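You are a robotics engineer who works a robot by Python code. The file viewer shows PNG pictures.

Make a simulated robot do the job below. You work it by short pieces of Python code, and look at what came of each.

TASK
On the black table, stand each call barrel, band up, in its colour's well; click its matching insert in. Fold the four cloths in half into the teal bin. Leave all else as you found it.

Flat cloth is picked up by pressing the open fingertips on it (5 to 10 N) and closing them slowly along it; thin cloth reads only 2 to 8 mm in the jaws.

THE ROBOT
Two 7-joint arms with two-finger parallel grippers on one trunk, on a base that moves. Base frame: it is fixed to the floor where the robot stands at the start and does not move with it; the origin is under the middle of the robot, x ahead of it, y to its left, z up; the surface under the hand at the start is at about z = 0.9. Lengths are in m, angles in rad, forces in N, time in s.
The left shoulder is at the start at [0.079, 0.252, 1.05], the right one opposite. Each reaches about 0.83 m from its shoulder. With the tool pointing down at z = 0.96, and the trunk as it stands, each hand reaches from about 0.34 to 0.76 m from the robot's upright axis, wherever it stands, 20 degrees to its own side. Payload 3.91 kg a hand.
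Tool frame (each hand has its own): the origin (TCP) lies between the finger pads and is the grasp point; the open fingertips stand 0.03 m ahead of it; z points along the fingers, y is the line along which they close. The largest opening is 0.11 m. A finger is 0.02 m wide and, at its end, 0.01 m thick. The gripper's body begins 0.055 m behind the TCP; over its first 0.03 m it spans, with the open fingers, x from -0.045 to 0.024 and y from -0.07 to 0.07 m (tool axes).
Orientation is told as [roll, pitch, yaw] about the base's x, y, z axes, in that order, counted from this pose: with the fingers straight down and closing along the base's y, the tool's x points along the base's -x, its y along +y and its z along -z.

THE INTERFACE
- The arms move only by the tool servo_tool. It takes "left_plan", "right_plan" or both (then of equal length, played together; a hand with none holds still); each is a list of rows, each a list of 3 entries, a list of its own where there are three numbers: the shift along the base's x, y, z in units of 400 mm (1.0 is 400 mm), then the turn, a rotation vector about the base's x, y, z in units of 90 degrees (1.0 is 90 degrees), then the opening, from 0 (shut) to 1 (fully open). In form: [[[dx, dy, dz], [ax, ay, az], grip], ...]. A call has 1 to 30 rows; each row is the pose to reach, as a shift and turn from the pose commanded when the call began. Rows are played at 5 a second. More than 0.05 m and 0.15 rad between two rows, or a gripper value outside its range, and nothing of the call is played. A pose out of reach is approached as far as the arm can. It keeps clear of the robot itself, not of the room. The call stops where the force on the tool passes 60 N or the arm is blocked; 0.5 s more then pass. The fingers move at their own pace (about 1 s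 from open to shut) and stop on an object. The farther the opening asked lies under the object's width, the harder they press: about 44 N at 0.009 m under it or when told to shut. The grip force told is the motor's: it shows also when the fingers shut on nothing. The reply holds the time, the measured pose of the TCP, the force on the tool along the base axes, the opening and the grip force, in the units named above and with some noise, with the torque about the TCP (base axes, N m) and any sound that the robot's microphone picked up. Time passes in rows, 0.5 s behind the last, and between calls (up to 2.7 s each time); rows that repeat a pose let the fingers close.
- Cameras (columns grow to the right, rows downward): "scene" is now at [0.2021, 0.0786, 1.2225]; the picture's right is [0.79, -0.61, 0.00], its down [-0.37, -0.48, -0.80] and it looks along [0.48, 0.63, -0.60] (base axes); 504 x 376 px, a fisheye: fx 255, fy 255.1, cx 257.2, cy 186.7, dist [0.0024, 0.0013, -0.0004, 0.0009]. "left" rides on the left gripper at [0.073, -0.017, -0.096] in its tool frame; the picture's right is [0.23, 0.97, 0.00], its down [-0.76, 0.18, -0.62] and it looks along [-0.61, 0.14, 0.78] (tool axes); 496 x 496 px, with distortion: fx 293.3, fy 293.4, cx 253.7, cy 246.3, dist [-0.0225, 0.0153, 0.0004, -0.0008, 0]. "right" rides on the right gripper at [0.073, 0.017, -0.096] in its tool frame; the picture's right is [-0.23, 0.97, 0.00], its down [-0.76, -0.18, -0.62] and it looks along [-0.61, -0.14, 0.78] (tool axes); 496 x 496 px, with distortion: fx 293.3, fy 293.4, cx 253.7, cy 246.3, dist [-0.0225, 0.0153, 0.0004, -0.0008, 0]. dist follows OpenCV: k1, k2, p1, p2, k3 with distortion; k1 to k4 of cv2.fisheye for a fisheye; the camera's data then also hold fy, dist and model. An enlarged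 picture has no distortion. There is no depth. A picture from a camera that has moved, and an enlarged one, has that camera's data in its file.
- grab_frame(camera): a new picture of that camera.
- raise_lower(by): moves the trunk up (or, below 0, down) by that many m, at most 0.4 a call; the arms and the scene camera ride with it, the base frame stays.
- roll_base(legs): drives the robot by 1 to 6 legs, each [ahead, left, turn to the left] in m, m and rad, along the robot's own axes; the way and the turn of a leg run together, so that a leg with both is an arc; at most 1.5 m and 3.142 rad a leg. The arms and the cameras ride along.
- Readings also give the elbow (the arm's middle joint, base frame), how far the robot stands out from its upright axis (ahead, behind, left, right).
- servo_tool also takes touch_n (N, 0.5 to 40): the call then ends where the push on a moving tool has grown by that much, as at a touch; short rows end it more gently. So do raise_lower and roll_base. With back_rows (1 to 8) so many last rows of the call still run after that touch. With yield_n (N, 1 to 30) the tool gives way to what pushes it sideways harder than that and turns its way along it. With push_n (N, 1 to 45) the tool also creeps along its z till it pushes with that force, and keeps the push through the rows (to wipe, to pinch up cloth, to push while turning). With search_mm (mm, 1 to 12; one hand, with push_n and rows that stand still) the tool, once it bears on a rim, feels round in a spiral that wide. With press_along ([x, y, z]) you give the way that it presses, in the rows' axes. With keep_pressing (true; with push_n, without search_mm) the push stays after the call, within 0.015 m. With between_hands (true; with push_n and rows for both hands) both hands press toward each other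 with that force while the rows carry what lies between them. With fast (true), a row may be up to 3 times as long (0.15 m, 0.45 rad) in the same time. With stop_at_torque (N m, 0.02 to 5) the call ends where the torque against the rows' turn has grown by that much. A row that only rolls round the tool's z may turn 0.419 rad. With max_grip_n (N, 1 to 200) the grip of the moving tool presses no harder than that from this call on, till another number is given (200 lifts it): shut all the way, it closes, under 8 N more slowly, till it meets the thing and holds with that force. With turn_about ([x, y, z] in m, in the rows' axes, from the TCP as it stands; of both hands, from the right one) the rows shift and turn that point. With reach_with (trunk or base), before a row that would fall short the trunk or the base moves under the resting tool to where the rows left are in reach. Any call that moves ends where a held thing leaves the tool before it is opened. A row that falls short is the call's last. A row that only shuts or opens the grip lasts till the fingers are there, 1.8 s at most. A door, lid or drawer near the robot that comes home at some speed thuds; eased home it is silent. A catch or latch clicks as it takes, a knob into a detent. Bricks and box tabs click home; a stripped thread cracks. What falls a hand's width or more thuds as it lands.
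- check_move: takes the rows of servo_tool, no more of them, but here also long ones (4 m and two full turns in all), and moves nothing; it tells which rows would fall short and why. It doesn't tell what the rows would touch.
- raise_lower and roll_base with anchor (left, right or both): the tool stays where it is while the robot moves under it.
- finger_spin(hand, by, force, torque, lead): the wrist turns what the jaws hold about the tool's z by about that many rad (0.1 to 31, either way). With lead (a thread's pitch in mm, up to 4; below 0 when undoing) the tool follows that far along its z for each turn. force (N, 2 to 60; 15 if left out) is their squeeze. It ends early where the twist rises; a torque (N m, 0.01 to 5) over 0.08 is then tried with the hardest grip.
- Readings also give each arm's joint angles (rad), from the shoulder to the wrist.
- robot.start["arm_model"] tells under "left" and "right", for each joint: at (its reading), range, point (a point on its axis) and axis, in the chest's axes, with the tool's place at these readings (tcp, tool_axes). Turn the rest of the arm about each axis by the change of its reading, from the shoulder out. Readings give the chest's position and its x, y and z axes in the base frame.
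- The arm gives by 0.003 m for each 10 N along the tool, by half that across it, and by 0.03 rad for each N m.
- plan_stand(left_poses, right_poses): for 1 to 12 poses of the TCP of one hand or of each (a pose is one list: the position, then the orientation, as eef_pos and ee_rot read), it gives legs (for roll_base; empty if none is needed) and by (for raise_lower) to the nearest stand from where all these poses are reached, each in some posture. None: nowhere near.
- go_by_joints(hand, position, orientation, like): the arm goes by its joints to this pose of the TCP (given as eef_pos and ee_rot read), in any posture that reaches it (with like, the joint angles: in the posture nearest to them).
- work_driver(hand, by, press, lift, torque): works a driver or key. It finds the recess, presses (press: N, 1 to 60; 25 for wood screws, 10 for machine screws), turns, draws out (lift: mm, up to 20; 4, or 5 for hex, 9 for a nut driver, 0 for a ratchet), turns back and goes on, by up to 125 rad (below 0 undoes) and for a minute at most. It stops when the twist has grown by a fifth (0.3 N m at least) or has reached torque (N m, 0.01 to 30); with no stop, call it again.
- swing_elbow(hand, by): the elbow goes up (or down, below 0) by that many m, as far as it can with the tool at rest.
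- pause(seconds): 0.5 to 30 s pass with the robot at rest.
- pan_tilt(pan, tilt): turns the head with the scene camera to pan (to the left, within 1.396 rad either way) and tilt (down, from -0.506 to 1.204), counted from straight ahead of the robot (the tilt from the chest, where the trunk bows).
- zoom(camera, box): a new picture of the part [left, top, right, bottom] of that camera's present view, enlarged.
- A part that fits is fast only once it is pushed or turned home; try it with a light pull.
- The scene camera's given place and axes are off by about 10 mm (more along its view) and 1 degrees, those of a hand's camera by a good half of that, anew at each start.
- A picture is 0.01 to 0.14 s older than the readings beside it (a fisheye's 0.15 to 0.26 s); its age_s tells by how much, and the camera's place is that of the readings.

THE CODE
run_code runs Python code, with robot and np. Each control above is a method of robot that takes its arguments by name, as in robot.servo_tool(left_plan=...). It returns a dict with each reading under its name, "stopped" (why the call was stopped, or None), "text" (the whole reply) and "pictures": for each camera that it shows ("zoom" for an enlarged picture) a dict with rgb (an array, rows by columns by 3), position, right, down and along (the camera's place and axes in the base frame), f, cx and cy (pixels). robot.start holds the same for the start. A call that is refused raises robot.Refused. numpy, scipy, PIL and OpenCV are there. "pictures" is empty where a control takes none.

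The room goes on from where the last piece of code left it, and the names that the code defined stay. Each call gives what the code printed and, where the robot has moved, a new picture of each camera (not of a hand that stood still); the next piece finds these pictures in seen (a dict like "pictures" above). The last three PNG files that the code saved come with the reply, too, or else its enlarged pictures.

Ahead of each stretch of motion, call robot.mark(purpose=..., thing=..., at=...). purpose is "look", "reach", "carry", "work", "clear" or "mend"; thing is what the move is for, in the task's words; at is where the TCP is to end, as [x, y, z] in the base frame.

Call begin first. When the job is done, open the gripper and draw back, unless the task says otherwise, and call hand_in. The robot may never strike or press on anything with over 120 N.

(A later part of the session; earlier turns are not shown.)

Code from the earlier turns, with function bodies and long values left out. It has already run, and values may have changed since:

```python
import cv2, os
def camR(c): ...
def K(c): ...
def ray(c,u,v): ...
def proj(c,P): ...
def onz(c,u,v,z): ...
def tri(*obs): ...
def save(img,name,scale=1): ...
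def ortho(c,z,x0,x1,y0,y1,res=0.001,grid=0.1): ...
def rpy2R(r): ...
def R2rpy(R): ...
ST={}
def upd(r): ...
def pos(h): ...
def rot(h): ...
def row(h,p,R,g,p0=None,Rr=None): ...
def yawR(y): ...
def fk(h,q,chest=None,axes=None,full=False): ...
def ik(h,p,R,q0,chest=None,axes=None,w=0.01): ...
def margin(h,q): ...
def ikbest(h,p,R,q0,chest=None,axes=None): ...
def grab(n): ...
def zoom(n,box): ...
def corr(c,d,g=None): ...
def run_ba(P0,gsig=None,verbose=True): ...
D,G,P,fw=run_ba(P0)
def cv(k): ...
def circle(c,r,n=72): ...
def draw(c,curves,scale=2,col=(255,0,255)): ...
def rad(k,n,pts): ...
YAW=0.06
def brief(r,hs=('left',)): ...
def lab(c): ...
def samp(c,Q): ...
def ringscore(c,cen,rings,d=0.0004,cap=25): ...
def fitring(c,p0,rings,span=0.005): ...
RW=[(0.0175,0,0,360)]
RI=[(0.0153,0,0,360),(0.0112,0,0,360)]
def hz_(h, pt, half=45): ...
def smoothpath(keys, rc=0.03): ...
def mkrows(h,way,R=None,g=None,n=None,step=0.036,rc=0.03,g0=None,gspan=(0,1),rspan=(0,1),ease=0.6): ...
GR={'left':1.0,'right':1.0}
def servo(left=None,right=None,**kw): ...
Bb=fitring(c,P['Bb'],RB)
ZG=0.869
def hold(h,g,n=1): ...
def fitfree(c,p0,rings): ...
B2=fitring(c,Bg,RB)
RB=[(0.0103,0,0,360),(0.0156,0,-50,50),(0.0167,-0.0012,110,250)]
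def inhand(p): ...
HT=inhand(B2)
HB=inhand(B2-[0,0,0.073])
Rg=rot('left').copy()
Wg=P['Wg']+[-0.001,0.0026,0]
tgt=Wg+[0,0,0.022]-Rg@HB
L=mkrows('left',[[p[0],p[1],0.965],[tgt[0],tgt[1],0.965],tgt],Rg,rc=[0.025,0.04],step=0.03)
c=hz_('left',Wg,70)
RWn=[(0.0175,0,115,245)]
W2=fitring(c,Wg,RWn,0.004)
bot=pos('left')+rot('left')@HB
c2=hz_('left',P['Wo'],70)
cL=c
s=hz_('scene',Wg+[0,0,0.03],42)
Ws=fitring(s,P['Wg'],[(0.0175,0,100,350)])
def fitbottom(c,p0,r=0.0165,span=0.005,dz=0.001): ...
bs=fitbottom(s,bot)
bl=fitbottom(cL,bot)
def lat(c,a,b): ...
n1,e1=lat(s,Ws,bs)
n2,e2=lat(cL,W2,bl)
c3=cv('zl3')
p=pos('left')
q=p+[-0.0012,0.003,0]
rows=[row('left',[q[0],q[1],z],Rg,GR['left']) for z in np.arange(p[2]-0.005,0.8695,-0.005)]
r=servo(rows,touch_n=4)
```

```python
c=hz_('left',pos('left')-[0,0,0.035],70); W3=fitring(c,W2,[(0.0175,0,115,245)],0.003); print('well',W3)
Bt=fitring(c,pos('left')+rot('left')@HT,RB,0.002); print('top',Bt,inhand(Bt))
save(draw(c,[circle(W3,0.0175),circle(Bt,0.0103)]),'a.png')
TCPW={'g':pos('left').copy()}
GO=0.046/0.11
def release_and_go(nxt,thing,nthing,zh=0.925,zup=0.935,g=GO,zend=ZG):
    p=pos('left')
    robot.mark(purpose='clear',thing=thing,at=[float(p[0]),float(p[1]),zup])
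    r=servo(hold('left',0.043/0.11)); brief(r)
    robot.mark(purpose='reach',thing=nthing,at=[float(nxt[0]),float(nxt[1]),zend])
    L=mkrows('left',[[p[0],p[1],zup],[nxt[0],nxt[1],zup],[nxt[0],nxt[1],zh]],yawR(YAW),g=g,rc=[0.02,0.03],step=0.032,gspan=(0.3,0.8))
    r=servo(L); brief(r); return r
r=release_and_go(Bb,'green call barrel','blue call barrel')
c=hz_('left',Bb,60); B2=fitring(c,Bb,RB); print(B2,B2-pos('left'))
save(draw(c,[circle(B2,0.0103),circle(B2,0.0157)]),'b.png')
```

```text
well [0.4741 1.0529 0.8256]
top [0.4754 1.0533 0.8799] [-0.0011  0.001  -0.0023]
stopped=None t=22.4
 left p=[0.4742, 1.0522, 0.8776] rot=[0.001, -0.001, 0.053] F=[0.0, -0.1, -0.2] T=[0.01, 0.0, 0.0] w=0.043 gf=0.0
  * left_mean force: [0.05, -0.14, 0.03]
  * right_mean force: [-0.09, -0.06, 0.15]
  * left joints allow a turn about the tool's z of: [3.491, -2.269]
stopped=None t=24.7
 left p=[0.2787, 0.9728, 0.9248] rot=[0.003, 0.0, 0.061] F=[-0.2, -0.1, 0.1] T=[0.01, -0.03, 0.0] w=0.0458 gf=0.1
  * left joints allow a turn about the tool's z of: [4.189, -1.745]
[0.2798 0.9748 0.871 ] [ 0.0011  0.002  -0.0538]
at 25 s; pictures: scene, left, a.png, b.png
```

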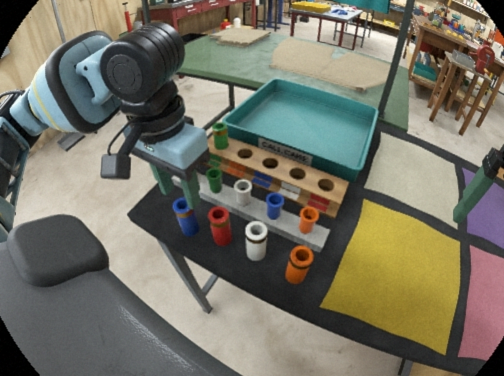

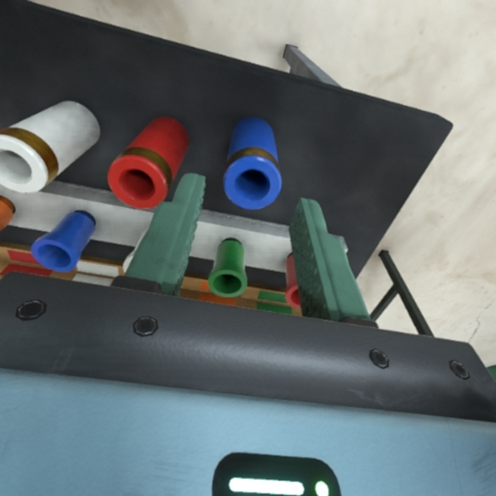

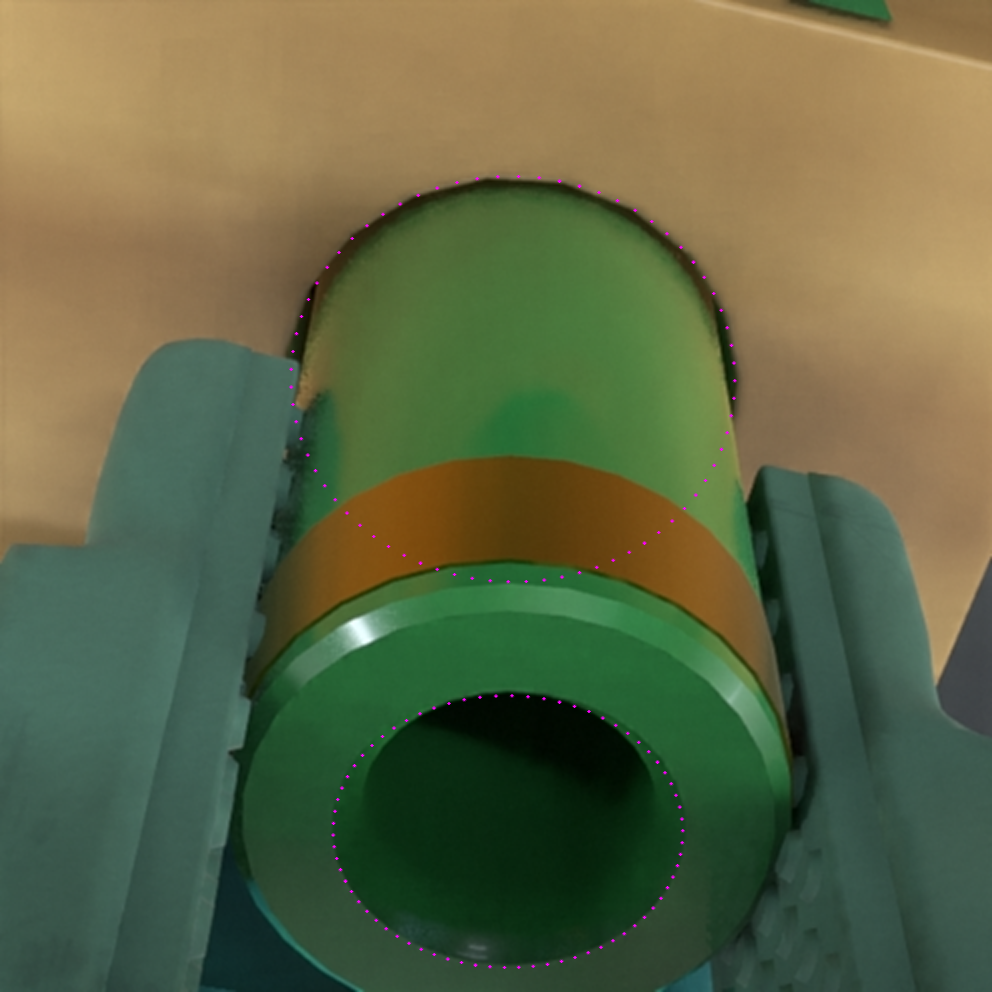

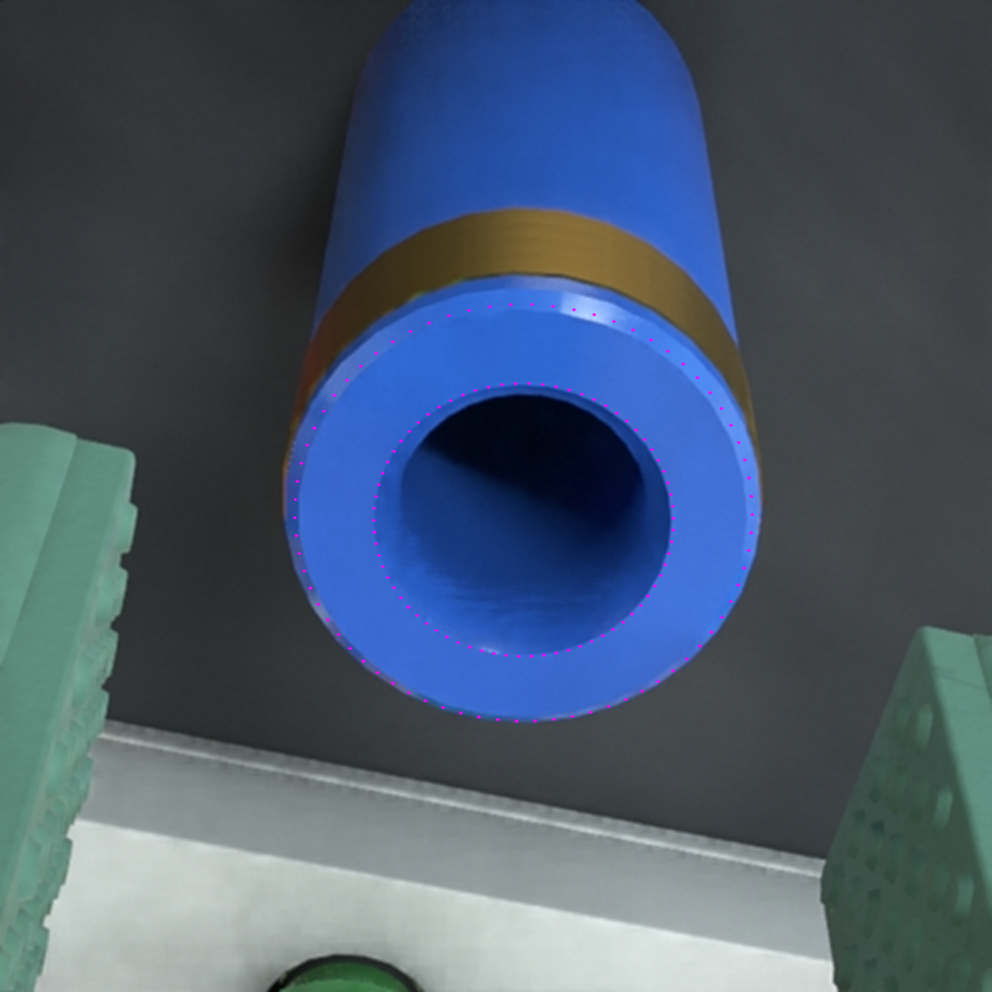

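```python
CO=np.array([0.001,0.0012,0])     # where a centred thing appears in the left camera, from the TCP
def grasp_barrel(B,thing):
    global HT,HB,Rg
    t=B-CO
    robot.mark(purpose='reach',thing=thing,at=[float(t[0]),float(t[1]),ZG])
    r=servo(mkrows('left',[[t[0],t[1],0.905],[t[0],t[1],ZG]],yawR(YAW),n=4,rc=0.01),touch_n=None) if False else servo(mkrows('left',[[t[0],t[1],0.905],[t[0],t[1],ZG]],yawR(YAW),n=4,rc=0.01))
    brief(r)
    c=hz_('left',B,60); B2=fitring(c,B,RB,0.004); sc_=ringscore(c,B2,RB); print('before grip',B2-pos('left'),sc_)
    if sc_<900 or np.linalg.norm((B2-CO-pos('left'))[:2])>0.0035:
        save(draw(c,[circle(B2,0.0103),circle(B2,0.0157)]),'a.png'); raise RuntimeError('barrel not where expected')
    r=servo(hold('left',0.2)); brief(r)
    c=hz_('left',B,60); B2=fitring(c,B2,RB,0.003); print('held',B2-pos('left'))
    HT=inhand(B2); HB=inhand(B2-[0,0,0.073]); Rg=rot('left').copy()
    assert 0.029<ST['left_gripper_width']<0.034
def carry_barrel(col,thing,off,zc=0.965):
    W=P['W'+col]; tgt=W+off+[0,0,0.020]-Rg@HB; p=pos('left')
    robot.mark(purpose='carry',thing=thing,at=[float(tgt[0]),float(tgt[1]),0.8776])
    d=(tgt-p)[:2]; 
    r=servo(mkrows('left',[[p[0],p[1],zc],[tgt[0],tgt[1],zc],tgt],Rg,rc=[0.02,0.02],step=0.03)); brief(r)
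    bot=pos('left')+rot('left')@HB
    cL=hz_('left',W+off,70); W2=fitring(cL,W+off+[-0.001,0,0],[(0.0175,0,115,245)],0.004); bl=fitbottom(cL,bot+[-0.0015,0,0],span=0.003)
    s=hz_('scene',W+[0,0,0.03],42); d=s['position']-W; a=np.degrees(np.arctan2(d[1],d[0]))
    Ws=fitring(s,W,[(0.0175,0,a-120,a+120)],0.003); bs=fitbottom(s,bot-off)
    n1,e1=lat(s,Ws,bs); n2,e2=lat(cL,W2,bl)
    print('left: well-bot',W2-bl,' well-P',W2-W,' bot-model',bl-bot); print('scene: well-bot',Ws-bs,'lateral',n1,e1,'left predicts',n1@(W2-bl)[:2])
    save(np.hstack([draw(cL,[circle(W2,0.0175),circle(bl+[0,0,.001],0.0165)]),draw(s,[circle(Ws,0.0175),circle(bs+[0,0,.001],0.0165)])[:992]]),'a.png',0.75)
    return (W2-bl)*[1,1,0]
grasp_barrel(B2,'blue call barrel')
dd=carry_barrel('b','blue call barrel',np.array([-0.002,0.005,0]))
```

```text
stopped=None t=25.9
 left p=[0.2789, 0.9736, 0.8687] rot=[0.005, 0.0, 0.061] F=[-0.3, -0.2, -0.3] T=[0.03, -0.04, 0.0] w=0.0458 gf=0.1
  * left joints allow a turn about the tool's z of: [4.189, -1.745]
before grip [0.0028 0.002  0.0023] 2247.00203036126
stopped=None t=26.9
 left p=[0.2789, 0.9737, 0.8687] rot=[0.005, 0.0, 0.061] F=[-0.1, 0.1, -0.2] T=[0.01, -0.02, 0.0] w=0.0308 gf=38.9
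  * left_mean force: [-0.27, -0.09, -0.25]
  * right_mean force: [0.15, -0.18, 0.17]
  * left joints allow a turn about the tool's z of: [4.189, -1.745]
held [0.003  0.0011 0.0023]
stopped=None t=29.7
 left p=[0.4797, 0.9251, 0.9166] rot=[0.0, 0.0, 0.061] F=[-0.3, -0.3, -0.7] T=[0.04, -0.04, 0.0] w=0.0308 gf=38.9
  * left joints allow a turn about the tool's z of: [3.84, -2.094]
left: well-bot [ 0.0028  0.0031 -0.0204]  well-P [-0.0014  0.0069  0.    ]  bot-model [-0.0022  0.0002  0.    ]
scene: well-bot [ 0.0028  0.0026 -0.0204] lateral [-0.458   0.8889] 0.0010751378725341956 left predicts 0.0014909042821814416
at 30 s; pictures: scene, left, a.png
```

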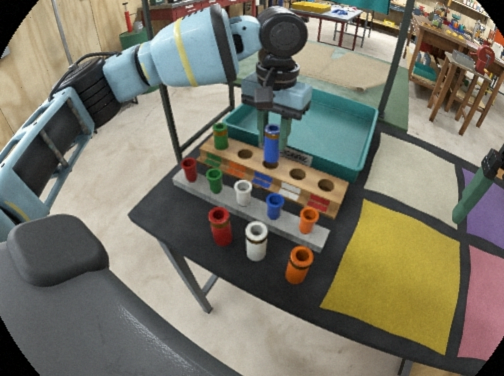

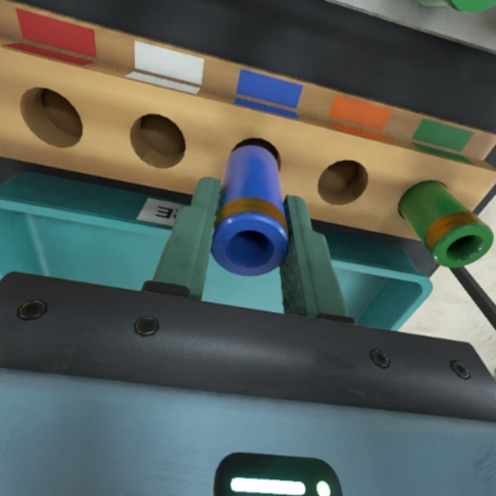

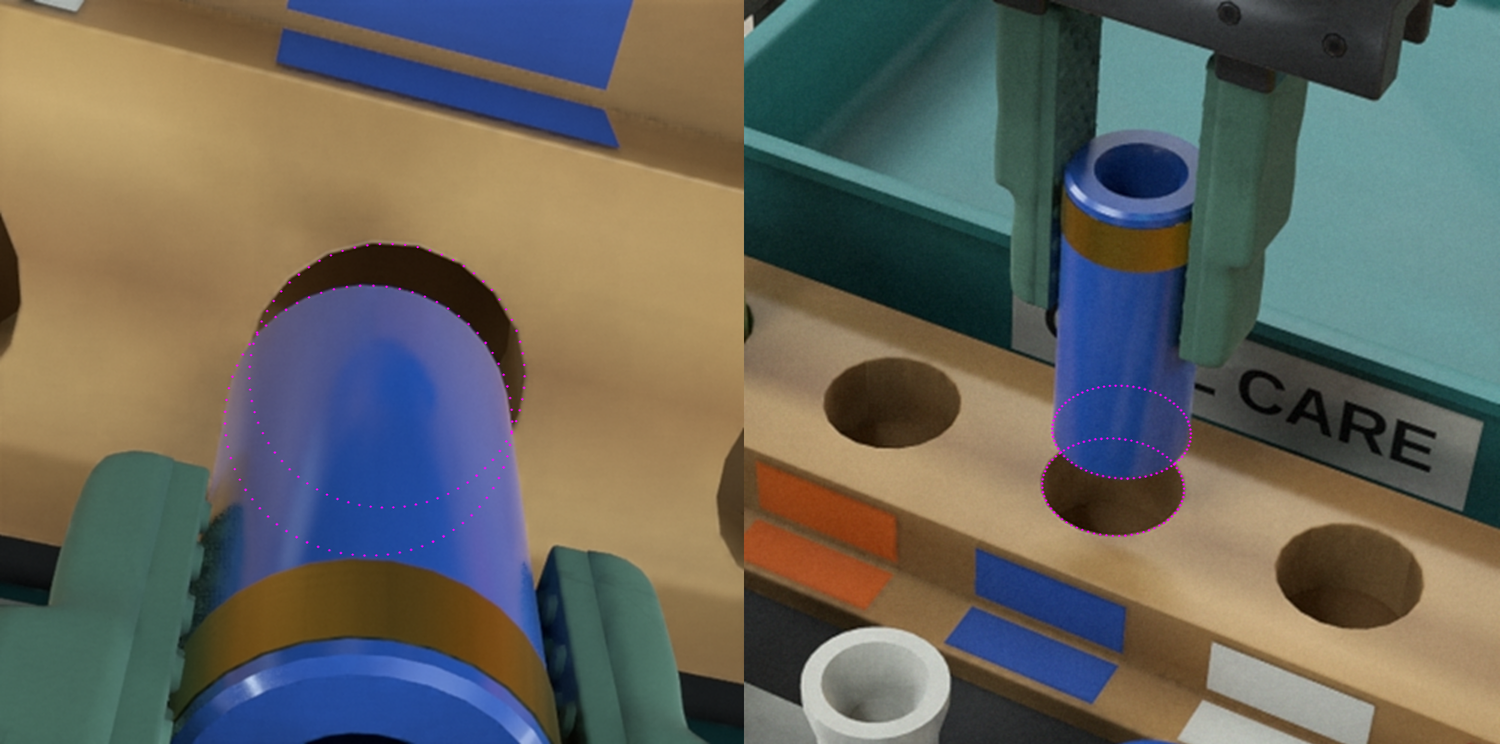

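```python
def lower_barrel(col,dd):
    p=pos('left'); q=p+dd
    rows=[row('left',[q[0],q[1],z],Rg,GR['left']) for z in np.arange(p[2]-0.005,0.8695,-0.005)]
    r=servo(rows,touch_n=4); brief(r)
    TCPW[col]=pos('left').copy()
    c=hz_('left',pos('left')-[0,0,0.035],70); save(c['rgb'],'a.png',1.2)
    if not (pos('left')[2]<0.8805): raise RuntimeError('stopped high')
def look_barrel(B):
    c=hz_('left',B,60); B2=fitring(c,B,RB); print(B2,B2-pos('left'),ringscore(c,B2,RB))
    save(draw(c,[circle(B2,0.0103),circle(B2,0.0157)]),'b.png',0.6); return B2
lower_barrel('b',np.array([0.0026,0.003,0]))
Bn=P['Br']+[0.002,0.005,0]
release_and_go(Bn-CO,'blue call barrel','red call barrel')
B2=look_barrel(Bn)
```

```text
stopped=stopped in row 9 (left hand): the force on the tool changed by as much as was asked; the commanded pose now lies on the row's line, as far along as the tool got t=32.2
 left p=[0.4819, 0.9294, 0.8784] rot=[0.002, 0.0, 0.061] F=[-0.1, 0.0, 0.1] T=[0.01, -0.05, 0.01] w=0.0308 gf=38.2
  * left joints allow a turn about the tool's z of: [3.84, -2.094]
  * stopped in row 9 (left hand): the force on the tool changed by as much as was asked; the commanded pose now lies on the row's line, as far along as the tool got
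stopped=None t=32.9
 left p=[0.4819, 0.9292, 0.8783] rot=[0.002, 0.0, 0.061] F=[-0.3, -0.1, -0.2] T=[0.01, -0.04, 0.0] w=0.0427 gf=0.0
  * left_mean force: [-0.27, -0.03, 0.03]
  * right_mean force: [-0.16, -0.22, 0.1]
  * left joints allow a turn about the tool's z of: [3.84, -2.094]
stopped=None t=34.9
 left p=[0.2979, 0.9127, 0.9244] rot=[0.009, 0.0, 0.061] F=[-0.1, -0.2, -0.5] T=[0.03, 0.0, 0.0] w=0.0458 gf=0.0
  * left joints allow a turn about the tool's z of: [4.363, -1.571]
[0.2989 0.914  0.871 ] [ 0.001   0.0013 -0.0534] 2204.820383976231
at 35 s; pictures: scene, left, a.png, b.png
```

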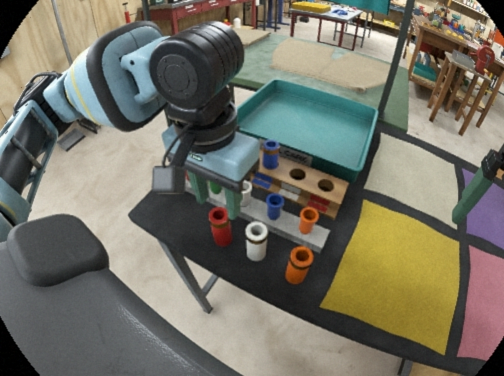

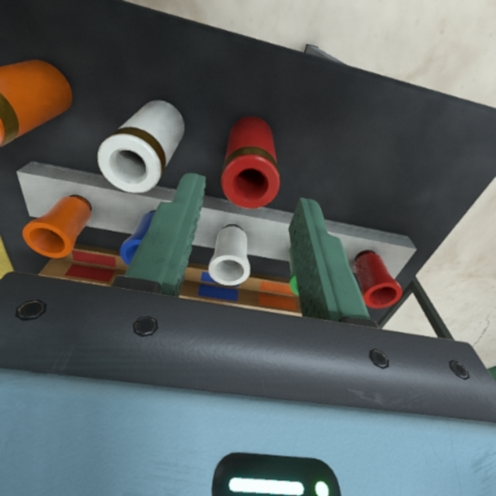

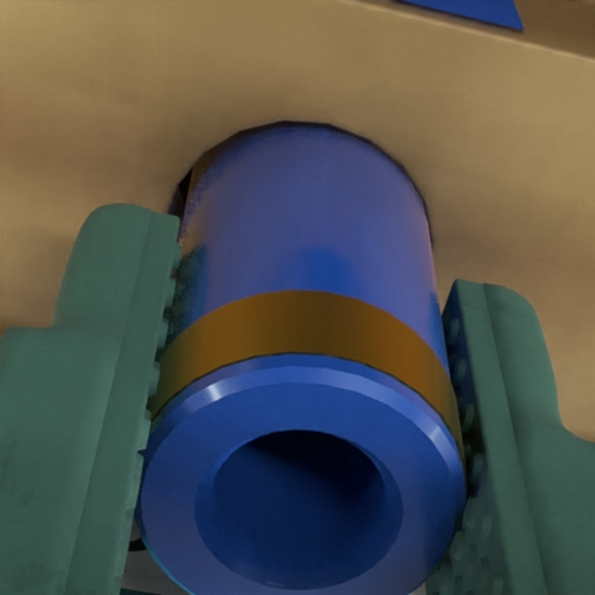

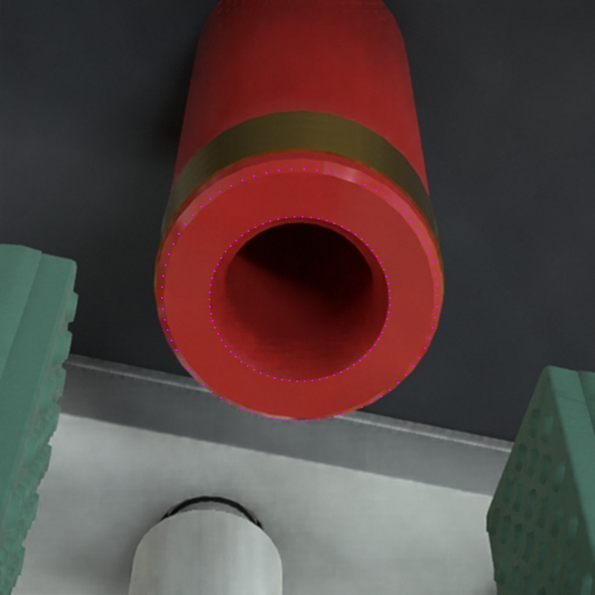

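```python
grasp_barrel(B2+[0.001,0,0],'red call barrel')
dd=carry_barrel('r','red call barrel',np.array([0.002,0.008,0]),zc=0.97)
```

```text
stopped=None t=36.1
 left p=[0.2988, 0.9129, 0.8693] rot=[0.003, -0.003, 0.063] F=[-0.4, 0.0, -0.5] T=[0.0, -0.06, 0.01] w=0.0458 gf=0.0
  * left joints allow a turn about the tool's z of: [4.363, -1.571]
before grip [0.0017 0.0018 0.0017] 2216.2734381786995
stopped=None t=36.9
 left p=[0.2987, 0.9129, 0.8696] rot=[0.0, 0.005, 0.063] F=[-0.3, -0.1, 0.1] T=[0.05, -0.02, 0.01] w=0.0311 gf=41.0
  * left_mean force: [-0.29, 0.04, -0.05]
  * right_mean force: [0.17, 0.11, 0.19]
  * left joints allow a turn about the tool's z of: [4.363, -1.571]
held [0.0018 0.0013 0.0014]
stopped=None t=39.9
 left p=[0.4931, 0.8029, 0.9165] rot=[-0.002, 0.002, 0.063] F=[-0.2, -0.2, -0.3] T=[0.02, -0.02, 0.01] w=0.0311 gf=41.3
  * left joints allow a turn about the tool's z of: [4.014, -1.92]
left: well-bot [-0.0008  0.0021 -0.0194]  well-P [0.0002 0.0091 0.    ]  bot-model [-0.0015 -0.0007  0.    ]
scene: well-bot [-0.0016  0.0019 -0.0194] lateral [-0.1517  0.9884] 0.002094741583576948 left predicts 0.0021508819872889298
at 40 s; pictures: scene, left, a.png
```

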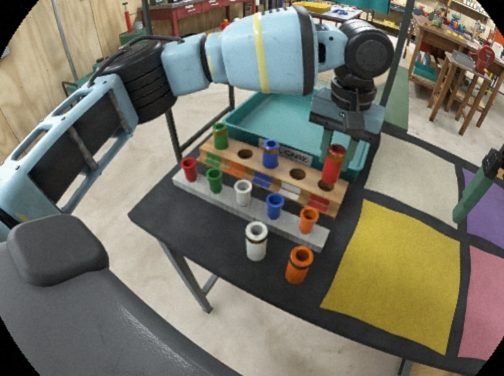

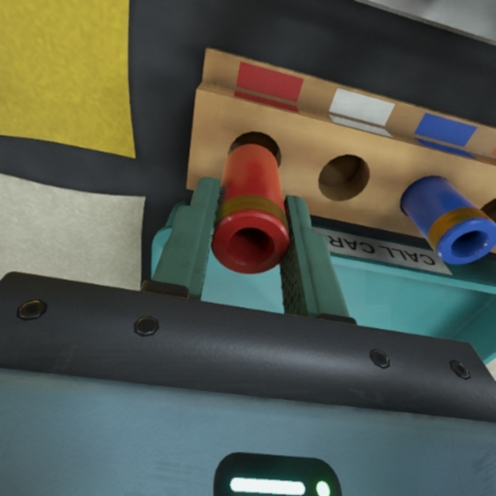

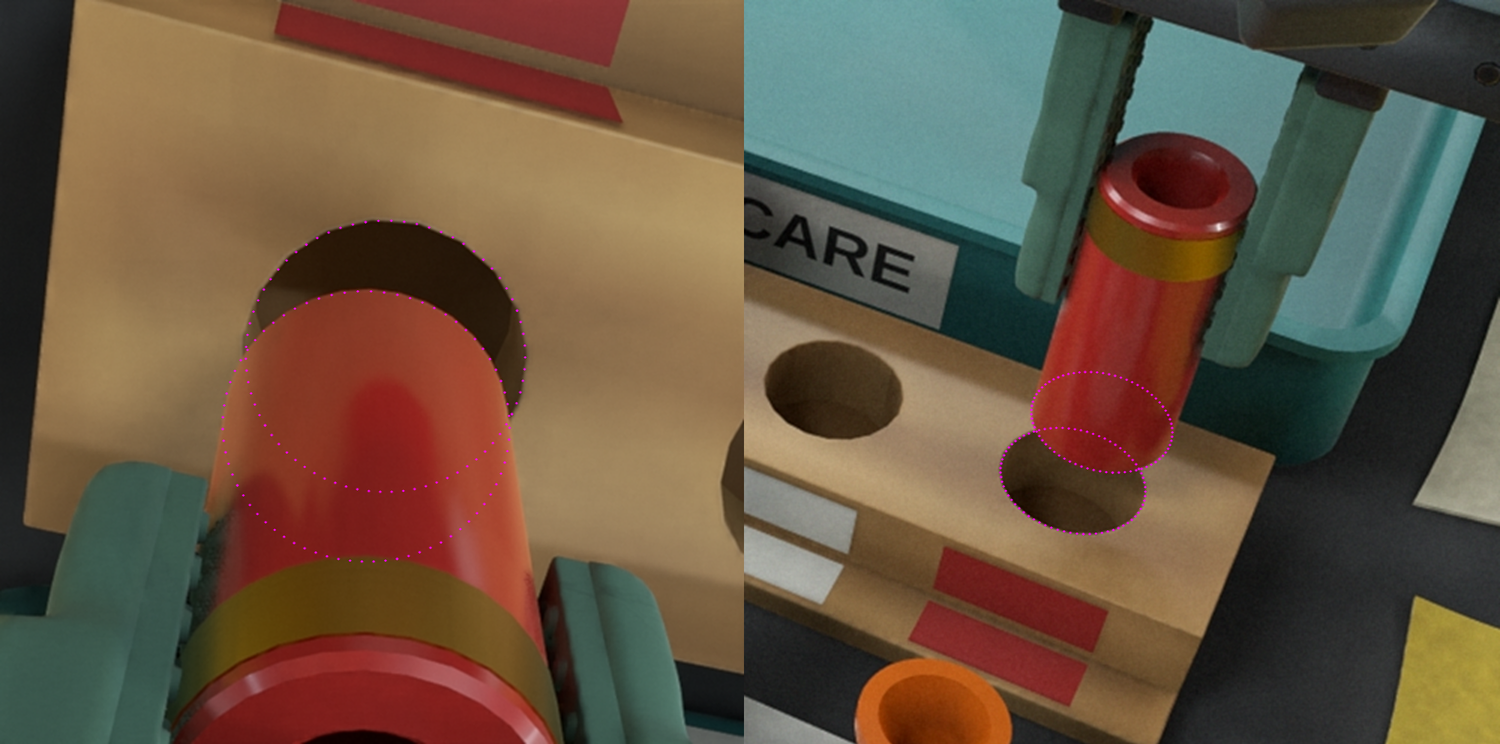

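```python
lower_barrel('r',np.array([-0.0007,0.0019,0]))
Bn=P['Bw']+[0.004,0.006,0]
release_and_go(Bn-CO,'red call barrel','white call barrel')
B2=look_barrel(Bn)
```

```text
stopped=stopped in row 9 (left hand): the force on the tool changed by as much as was asked; the commanded pose now lies on the row's line, as far along as the tool got t=42.4
 left p=[0.4922, 0.8046, 0.8788] rot=[-0.002, 0.002, 0.063] F=[-0.2, 0.0, 0.3] T=[0.02, -0.02, 0.0] w=0.0311 gf=40.8
  * left joints allow a turn about the tool's z of: [4.014, -1.92]
  * stopped in row 9 (left hand): the force on the tool changed by as much as was asked; the commanded pose now lies on the row's line, as far along as the tool got
stopped=None t=42.9
 left p=[0.4922, 0.8046, 0.8787] rot=[-0.002, 0.002, 0.063] F=[-0.3, 0.0, -0.2] T=[-0.01, -0.03, 0.0] w=0.043 gf=0.0
  * left_mean force: [-0.22, 0.0, -0.02]
  * right_mean force: [0.2, -0.06, 0.28]
  * left joints allow a turn about the tool's z of: [4.014, -1.92]
stopped=None t=44.9
 left p=[0.3072, 0.8496, 0.9255] rot=[0.002, 0.0, 0.052] F=[-0.7, -0.1, -0.2] T=[0.01, -0.08, 0.0] w=0.0462 gf=0.1
  * left joints allow a turn about the tool's z of: [4.538, -1.396]
[0.3083 0.8497 0.8709] [ 0.0011  0.0001 -0.0546] 2549.7196903181207
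at 45 s; pictures: scene, left, a.png, b.png
```

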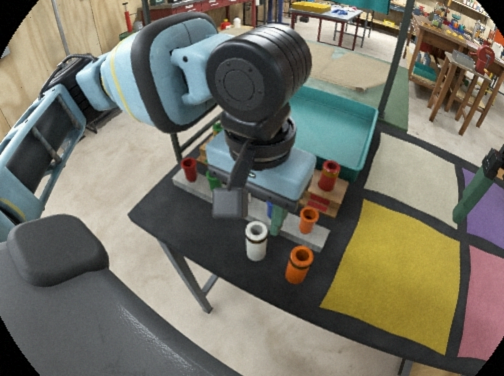

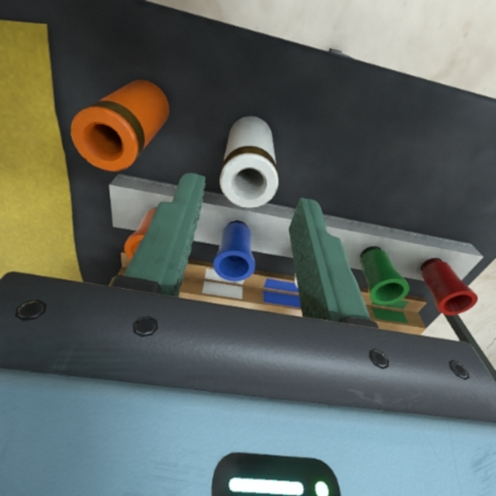

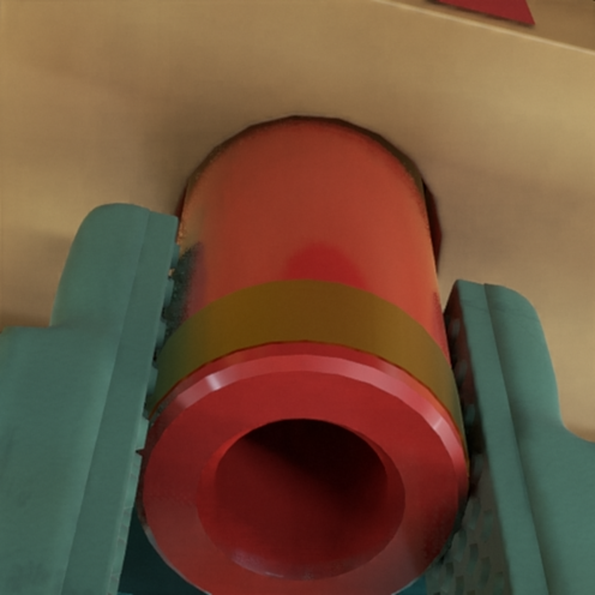

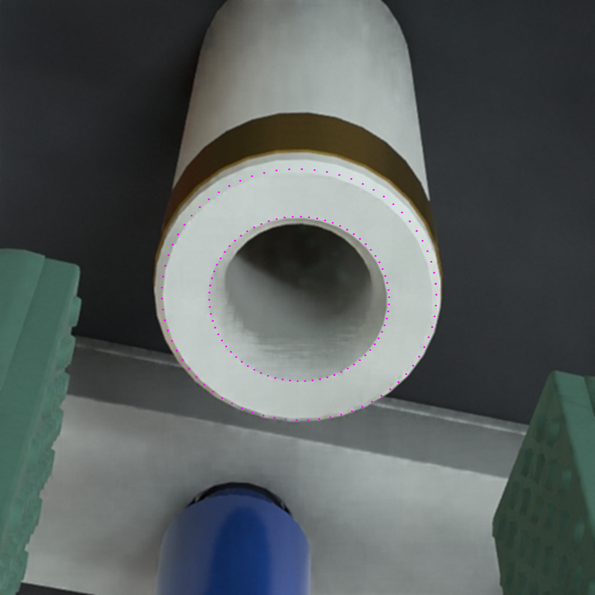

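```python
grasp_barrel(B2+[0.001,0.0005,0],'white call barrel')
dd=carry_barrel('w','white call barrel',np.array([0.001,0.0085,0]),zc=0.97)
```

```text
stopped=None t=46.1
 left p=[0.3084, 0.8484, 0.8681] rot=[0.004, 0.002, 0.061] F=[-0.3, -0.2, -0.4] T=[0.02, -0.04, 0.0] w=0.0462 gf=0.1
  * left joints allow a turn about the tool's z of: [4.538, -1.396]
before grip [0.0017 0.0017 0.0028] 2222.480799049207
stopped=None t=46.9
 left p=[0.3081, 0.8487, 0.8682] rot=[-0.004, -0.003, 0.061] F=[-0.4, -0.1, 0.2] T=[0.03, -0.04, 0.0] w=0.0311 gf=40.2
  * left_mean force: [-0.3, -0.08, 0.07]
  * right_mean force: [-0.03, -0.17, 0.02]
  * left joints allow a turn about the tool's z of: [4.538, -1.396]
held [0.002  0.001  0.0027]
stopped=None t=49.6
 left p=[0.4885, 0.8668, 0.9156] rot=[-0.002, 0.002, 0.063] F=[-0.3, 0.1, -0.8] T=[-0.02, -0.03, 0.0] w=0.0311 gf=39.8
  * left joints allow a turn about the tool's z of: [4.014, -1.92]
left: well-bot [ 0.0001 -0.0003 -0.0198]  well-P [-0.0008  0.0077  0.    ]  bot-model [-0.0021 -0.0005  0.    ]
scene: well-bot [ 0.0005 -0.0003 -0.0198] lateral [-0.3209  0.9471] -0.00042638640708052744 left predicts -0.00030651342161276815
at 50 s; pictures: scene, left, a.png
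```

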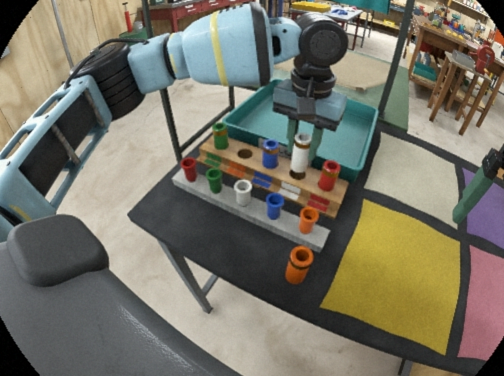

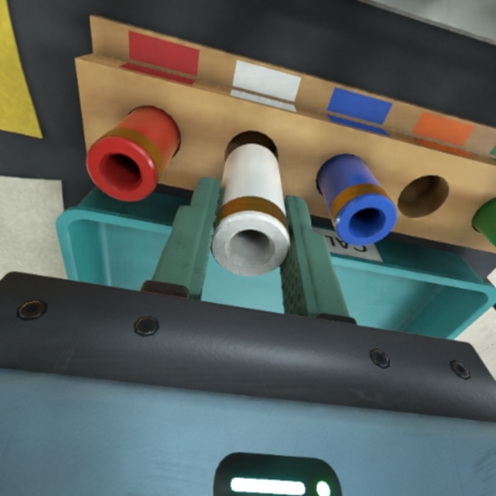

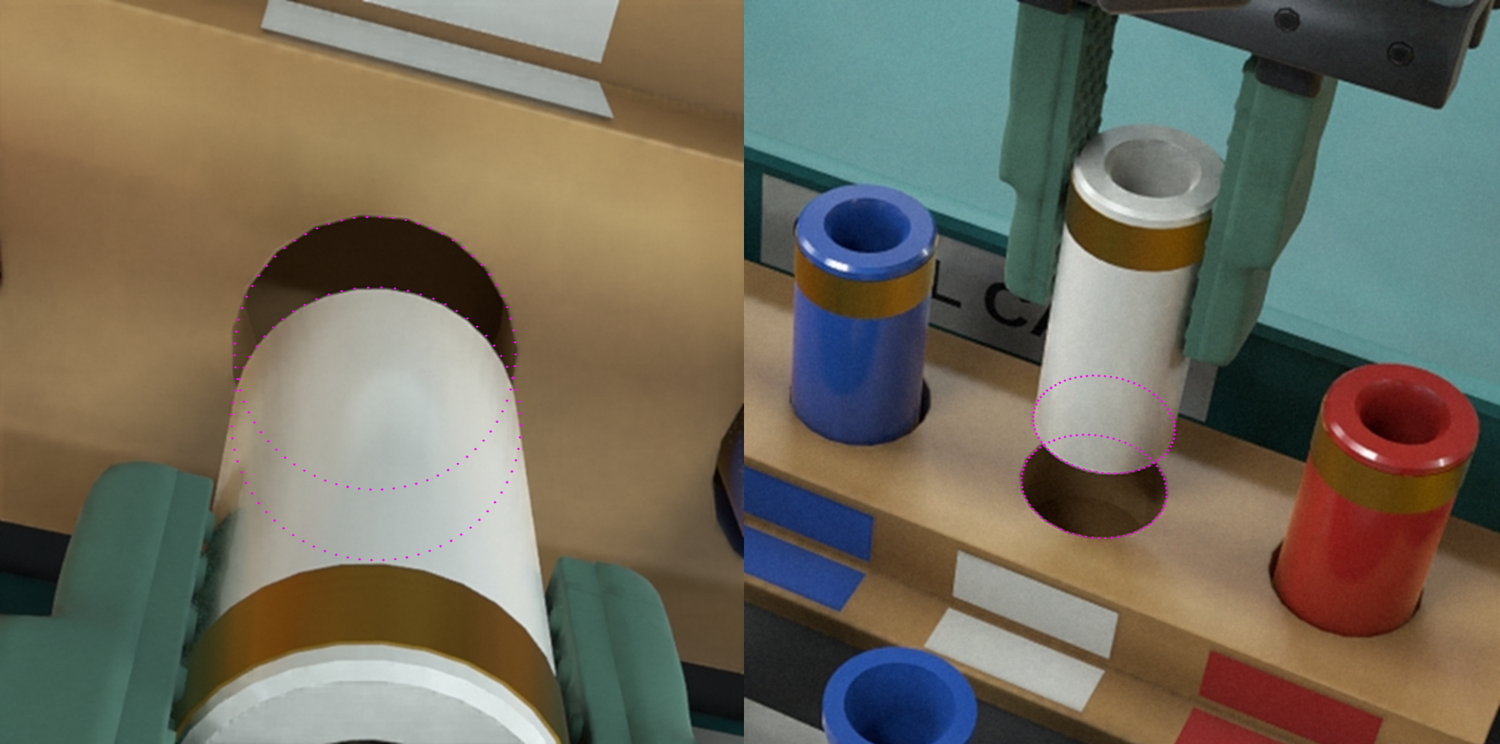

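```python
lower_barrel('w',np.array([0.0003,-0.0003,0]))
Bn=P['Bo']+[0.006,0.007,0]
release_and_go(Bn-CO,'white call barrel','orange call barrel')
B2=look_barrel(Bn)
```

```text
stopped=stopped in row 9 (left hand): the force on the tool changed by as much as was asked; the commanded pose now lies on the row's line, as far along as the tool got t=52.0
 left p=[0.4886, 0.8661, 0.8775] rot=[-0.007, -0.004, 0.063] F=[0.0, 0.0, 0.0] T=[0.02, -0.04, 0.0] w=0.0311 gf=39.5
  * left joints allow a turn about the tool's z of: [4.014, -1.92]
  * stopped in row 9 (left hand): the force on the tool changed by as much as was asked; the commanded pose now lies on the row's line, as far along as the tool got
stopped=None t=52.6
 left p=[0.4886, 0.8661, 0.8774] rot=[-0.007, -0.004, 0.063] F=[-0.2, -0.1, -0.2] T=[0.02, -0.03, 0.0] w=0.043 gf=0.1
  * left_mean force: [-0.19, -0.18, 0.02]
  * right_mean force: [0.25, -0.03, 0.19]
  * left joints allow a turn about the tool's z of: [4.014, -1.92]
stopped=None t=54.9
 left p=[0.3077, 0.7728, 0.925] rot=[0.003, -0.007, 0.063] F=[-0.5, -0.2, -0.1] T=[0.03, -0.05, 0.0] w=0.0462 gf=0.1
  * left joints allow a turn about the tool's z of: [4.712, -1.396]
[0.3077 0.7728 0.8709] [ 0.      0.     -0.0541] 2278.606195024062
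at 55 s; pictures: scene, left, a.png, b.png
```

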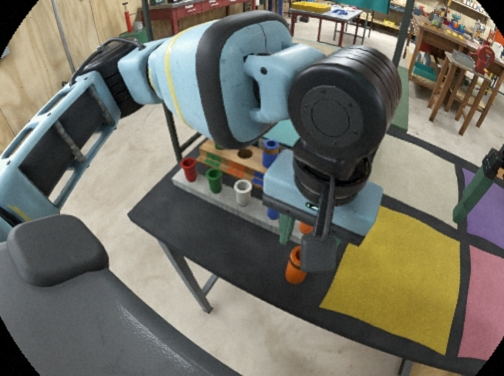

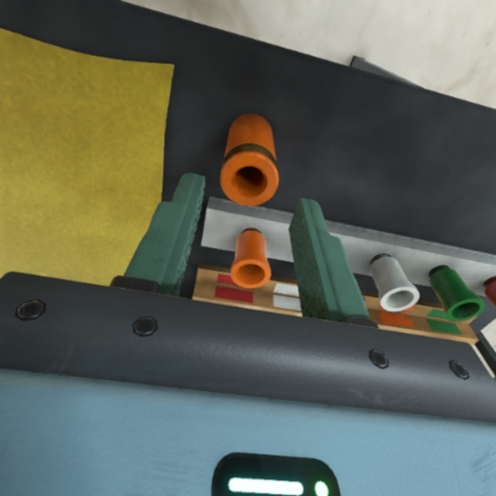

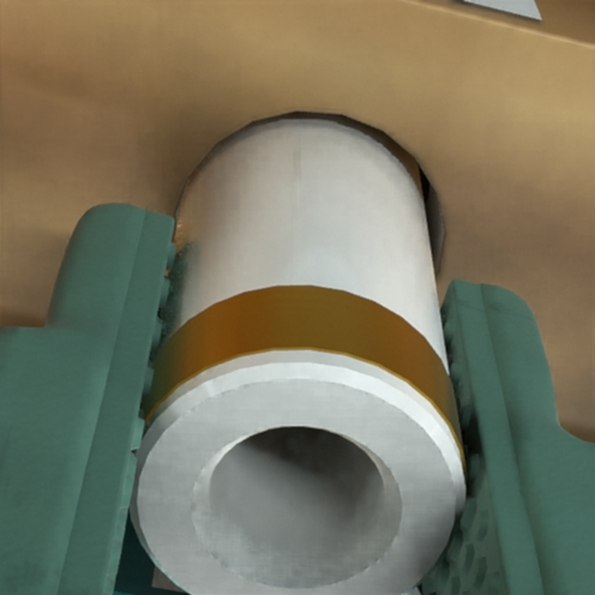

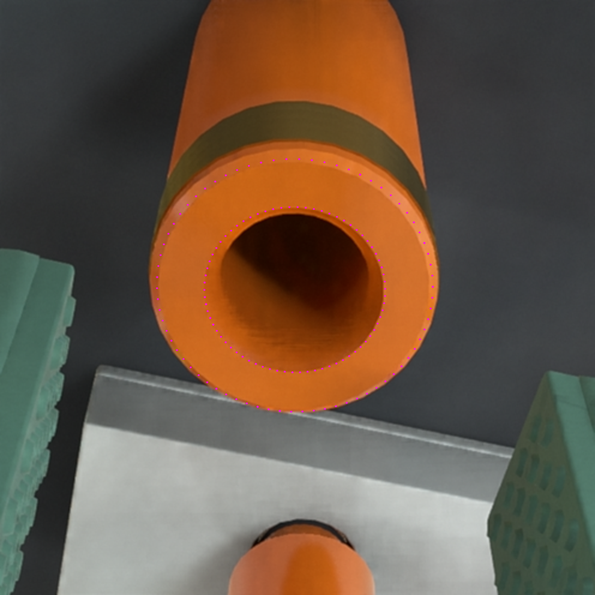

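```python
grasp_barrel(B2+[0.0012,0.0008,0],'orange call barrel')
dd=carry_barrel('o','orange call barrel',np.array([-0.0005,0.0062,0]),zc=0.972)
```

```text
stopped=None t=56.2
 left p=[0.3076, 0.7724, 0.8689] rot=[-0.002, 0.007, 0.054] F=[-0.3, -0.1, -0.1] T=[0.02, -0.04, 0.01] w=0.0462 gf=0.1
  * left joints allow a turn about the tool's z of: [4.538, -1.222]
before grip [0.0019 0.0008 0.002 ] 2308.095438724814
stopped=None t=56.7
 left p=[0.3076, 0.7723, 0.8688] rot=[-0.002, 0.005, 0.054] F=[-0.3, -0.3, -0.1] T=[0.02, -0.03, 0.0] w=0.0308 gf=38.6
  * left_mean force: [-0.31, -0.17, -0.06]
  * right_mean force: [0.08, 0.09, 0.22]
  * left joints allow a turn about the tool's z of: [4.538, -1.222]
held [0.0018 0.0009 0.0021]
stopped=None t=60.1
 left p=[0.4795, 0.99, 0.9163] rot=[0.002, 0.007, 0.053] F=[-0.3, -0.3, -0.6] T=[0.03, -0.05, 0.0] w=0.0308 gf=38.5
  * left joints allow a turn about the tool's z of: [3.665, -2.094]
left: well-bot [-0.0012 -0.0003 -0.0199]  well-P [-0.0027  0.0056  0.    ]  bot-model [-0.0017 -0.0002  0.    ]
scene: well-bot [-0.0008 -0.0001 -0.0199] lateral [-0.5754  0.8179] 0.0003748513795330565 left predicts 0.000423910515961168
at 60 s; pictures: scene, left, a.png
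```

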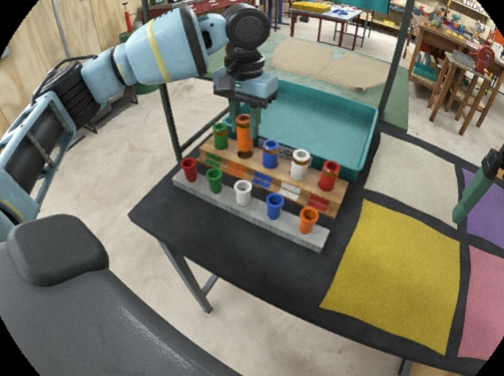

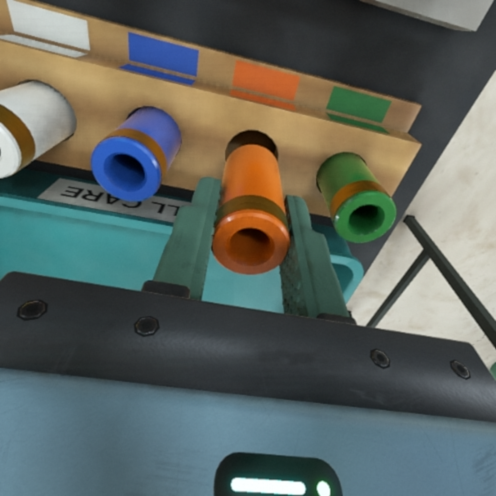

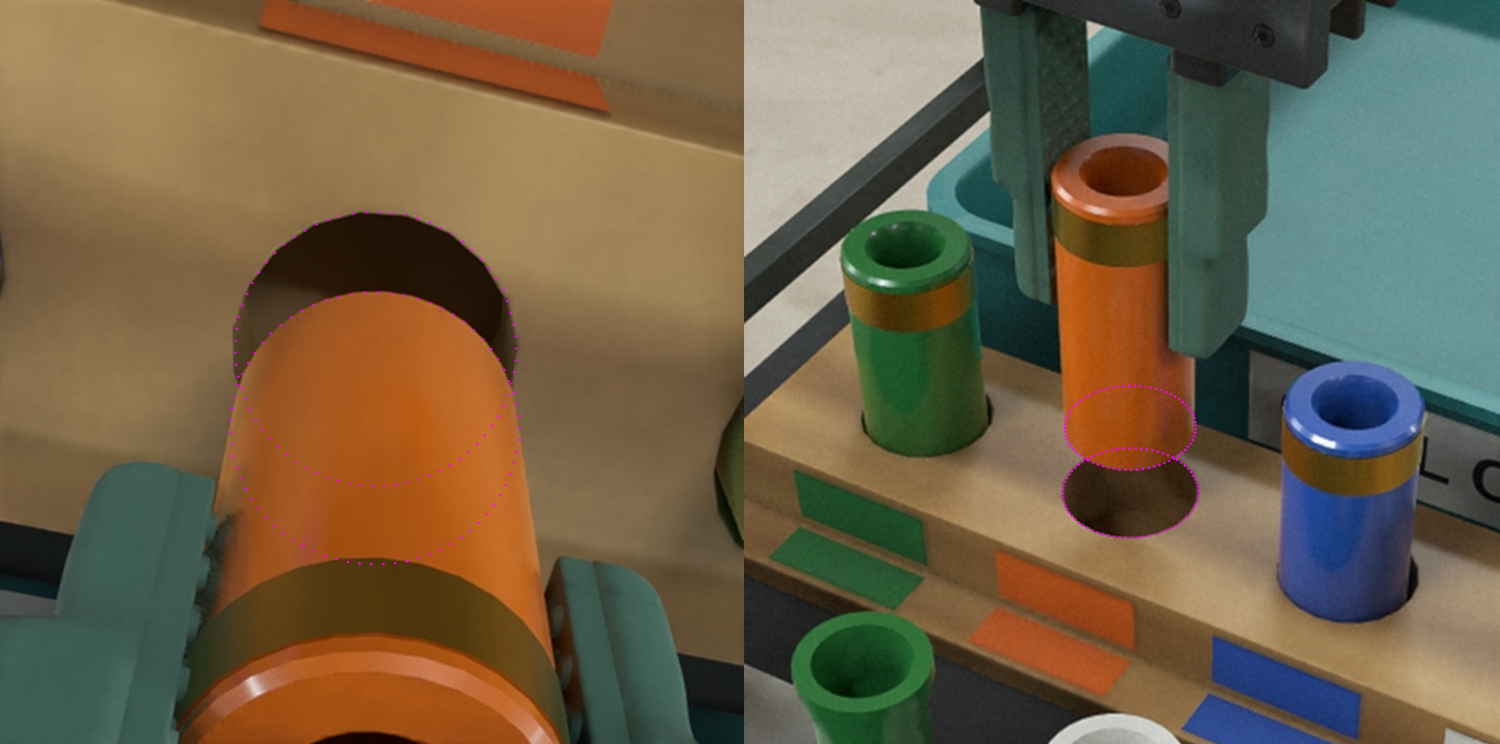

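```python
lower_barrel('o',np.array([-0.0009,-0.0002,0]))
In=P['Ig']+[0.001,0.0045,0]
ZI=0.868
release_and_go(In-CO,'orange call barrel','green insert',zh=0.918,g=0.044/0.11,zend=ZI)
def look_insert(I,name='b.png'):
    c=hz_('left',I,60); I2=fitring(c,I,RI); print(I2,I2-pos('left'),ringscore(c,I2,RI),fitfree(c,I2,RI))
    save(draw(c,[circle(I2,RI[0][0]),circle(I2,RI[1][0])]),name,0.8); return I2
I2=look_insert(In)
```

```text
stopped=stopped in row 9 (left hand): the force on the tool changed by as much as was asked; the commanded pose now lies on the row's line, as far along as the tool got t=62.6
 left p=[0.4779, 0.99, 0.8781] rot=[-0.005, 0.004, 0.054] F=[-0.1, -0.2, 0.3] T=[0.04, 0.0, 0.0] w=0.0308 gf=38.0
  * left joints allow a turn about the tool's z of: [3.665, -2.094]
  * stopped in row 9 (left hand): the force on the tool changed by as much as was asked; the commanded pose now lies on the row's line, as far along as the tool got
stopped=None t=63.1
 left p=[0.4778, 0.99, 0.8781] rot=[-0.005, 0.004, 0.054] F=[-0.1, -0.2, -0.3] T=[0.02, -0.01, -0.01] w=0.0427 gf=0.0
  * left_mean force: [-0.06, -0.28, -0.12]
  * right_mean force: [-0.23, -0.05, 0.26]
  * left joints allow a turn about the tool's z of: [3.665, -2.094]
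stopped=None t=64.8
 left p=[0.3697, 0.9816, 0.918] rot=[0.0, 0.002, 0.06] F=[-0.4, -0.2, -0.1] T=[0.03, -0.05, 0.0] w=0.0427 gf=0.2
  * left joints allow a turn about the tool's z of: [4.014, -1.92]
[0.3692 0.9825 0.8622] [-0.0005  0.0009 -0.0558] 2992.657134795791 (array([0.3692, 0.9825, 0.8622]), [np.float64(0.0154), np.float64(0.01121)])
at 65 s; pictures: scene, left, a.png, b.png
```

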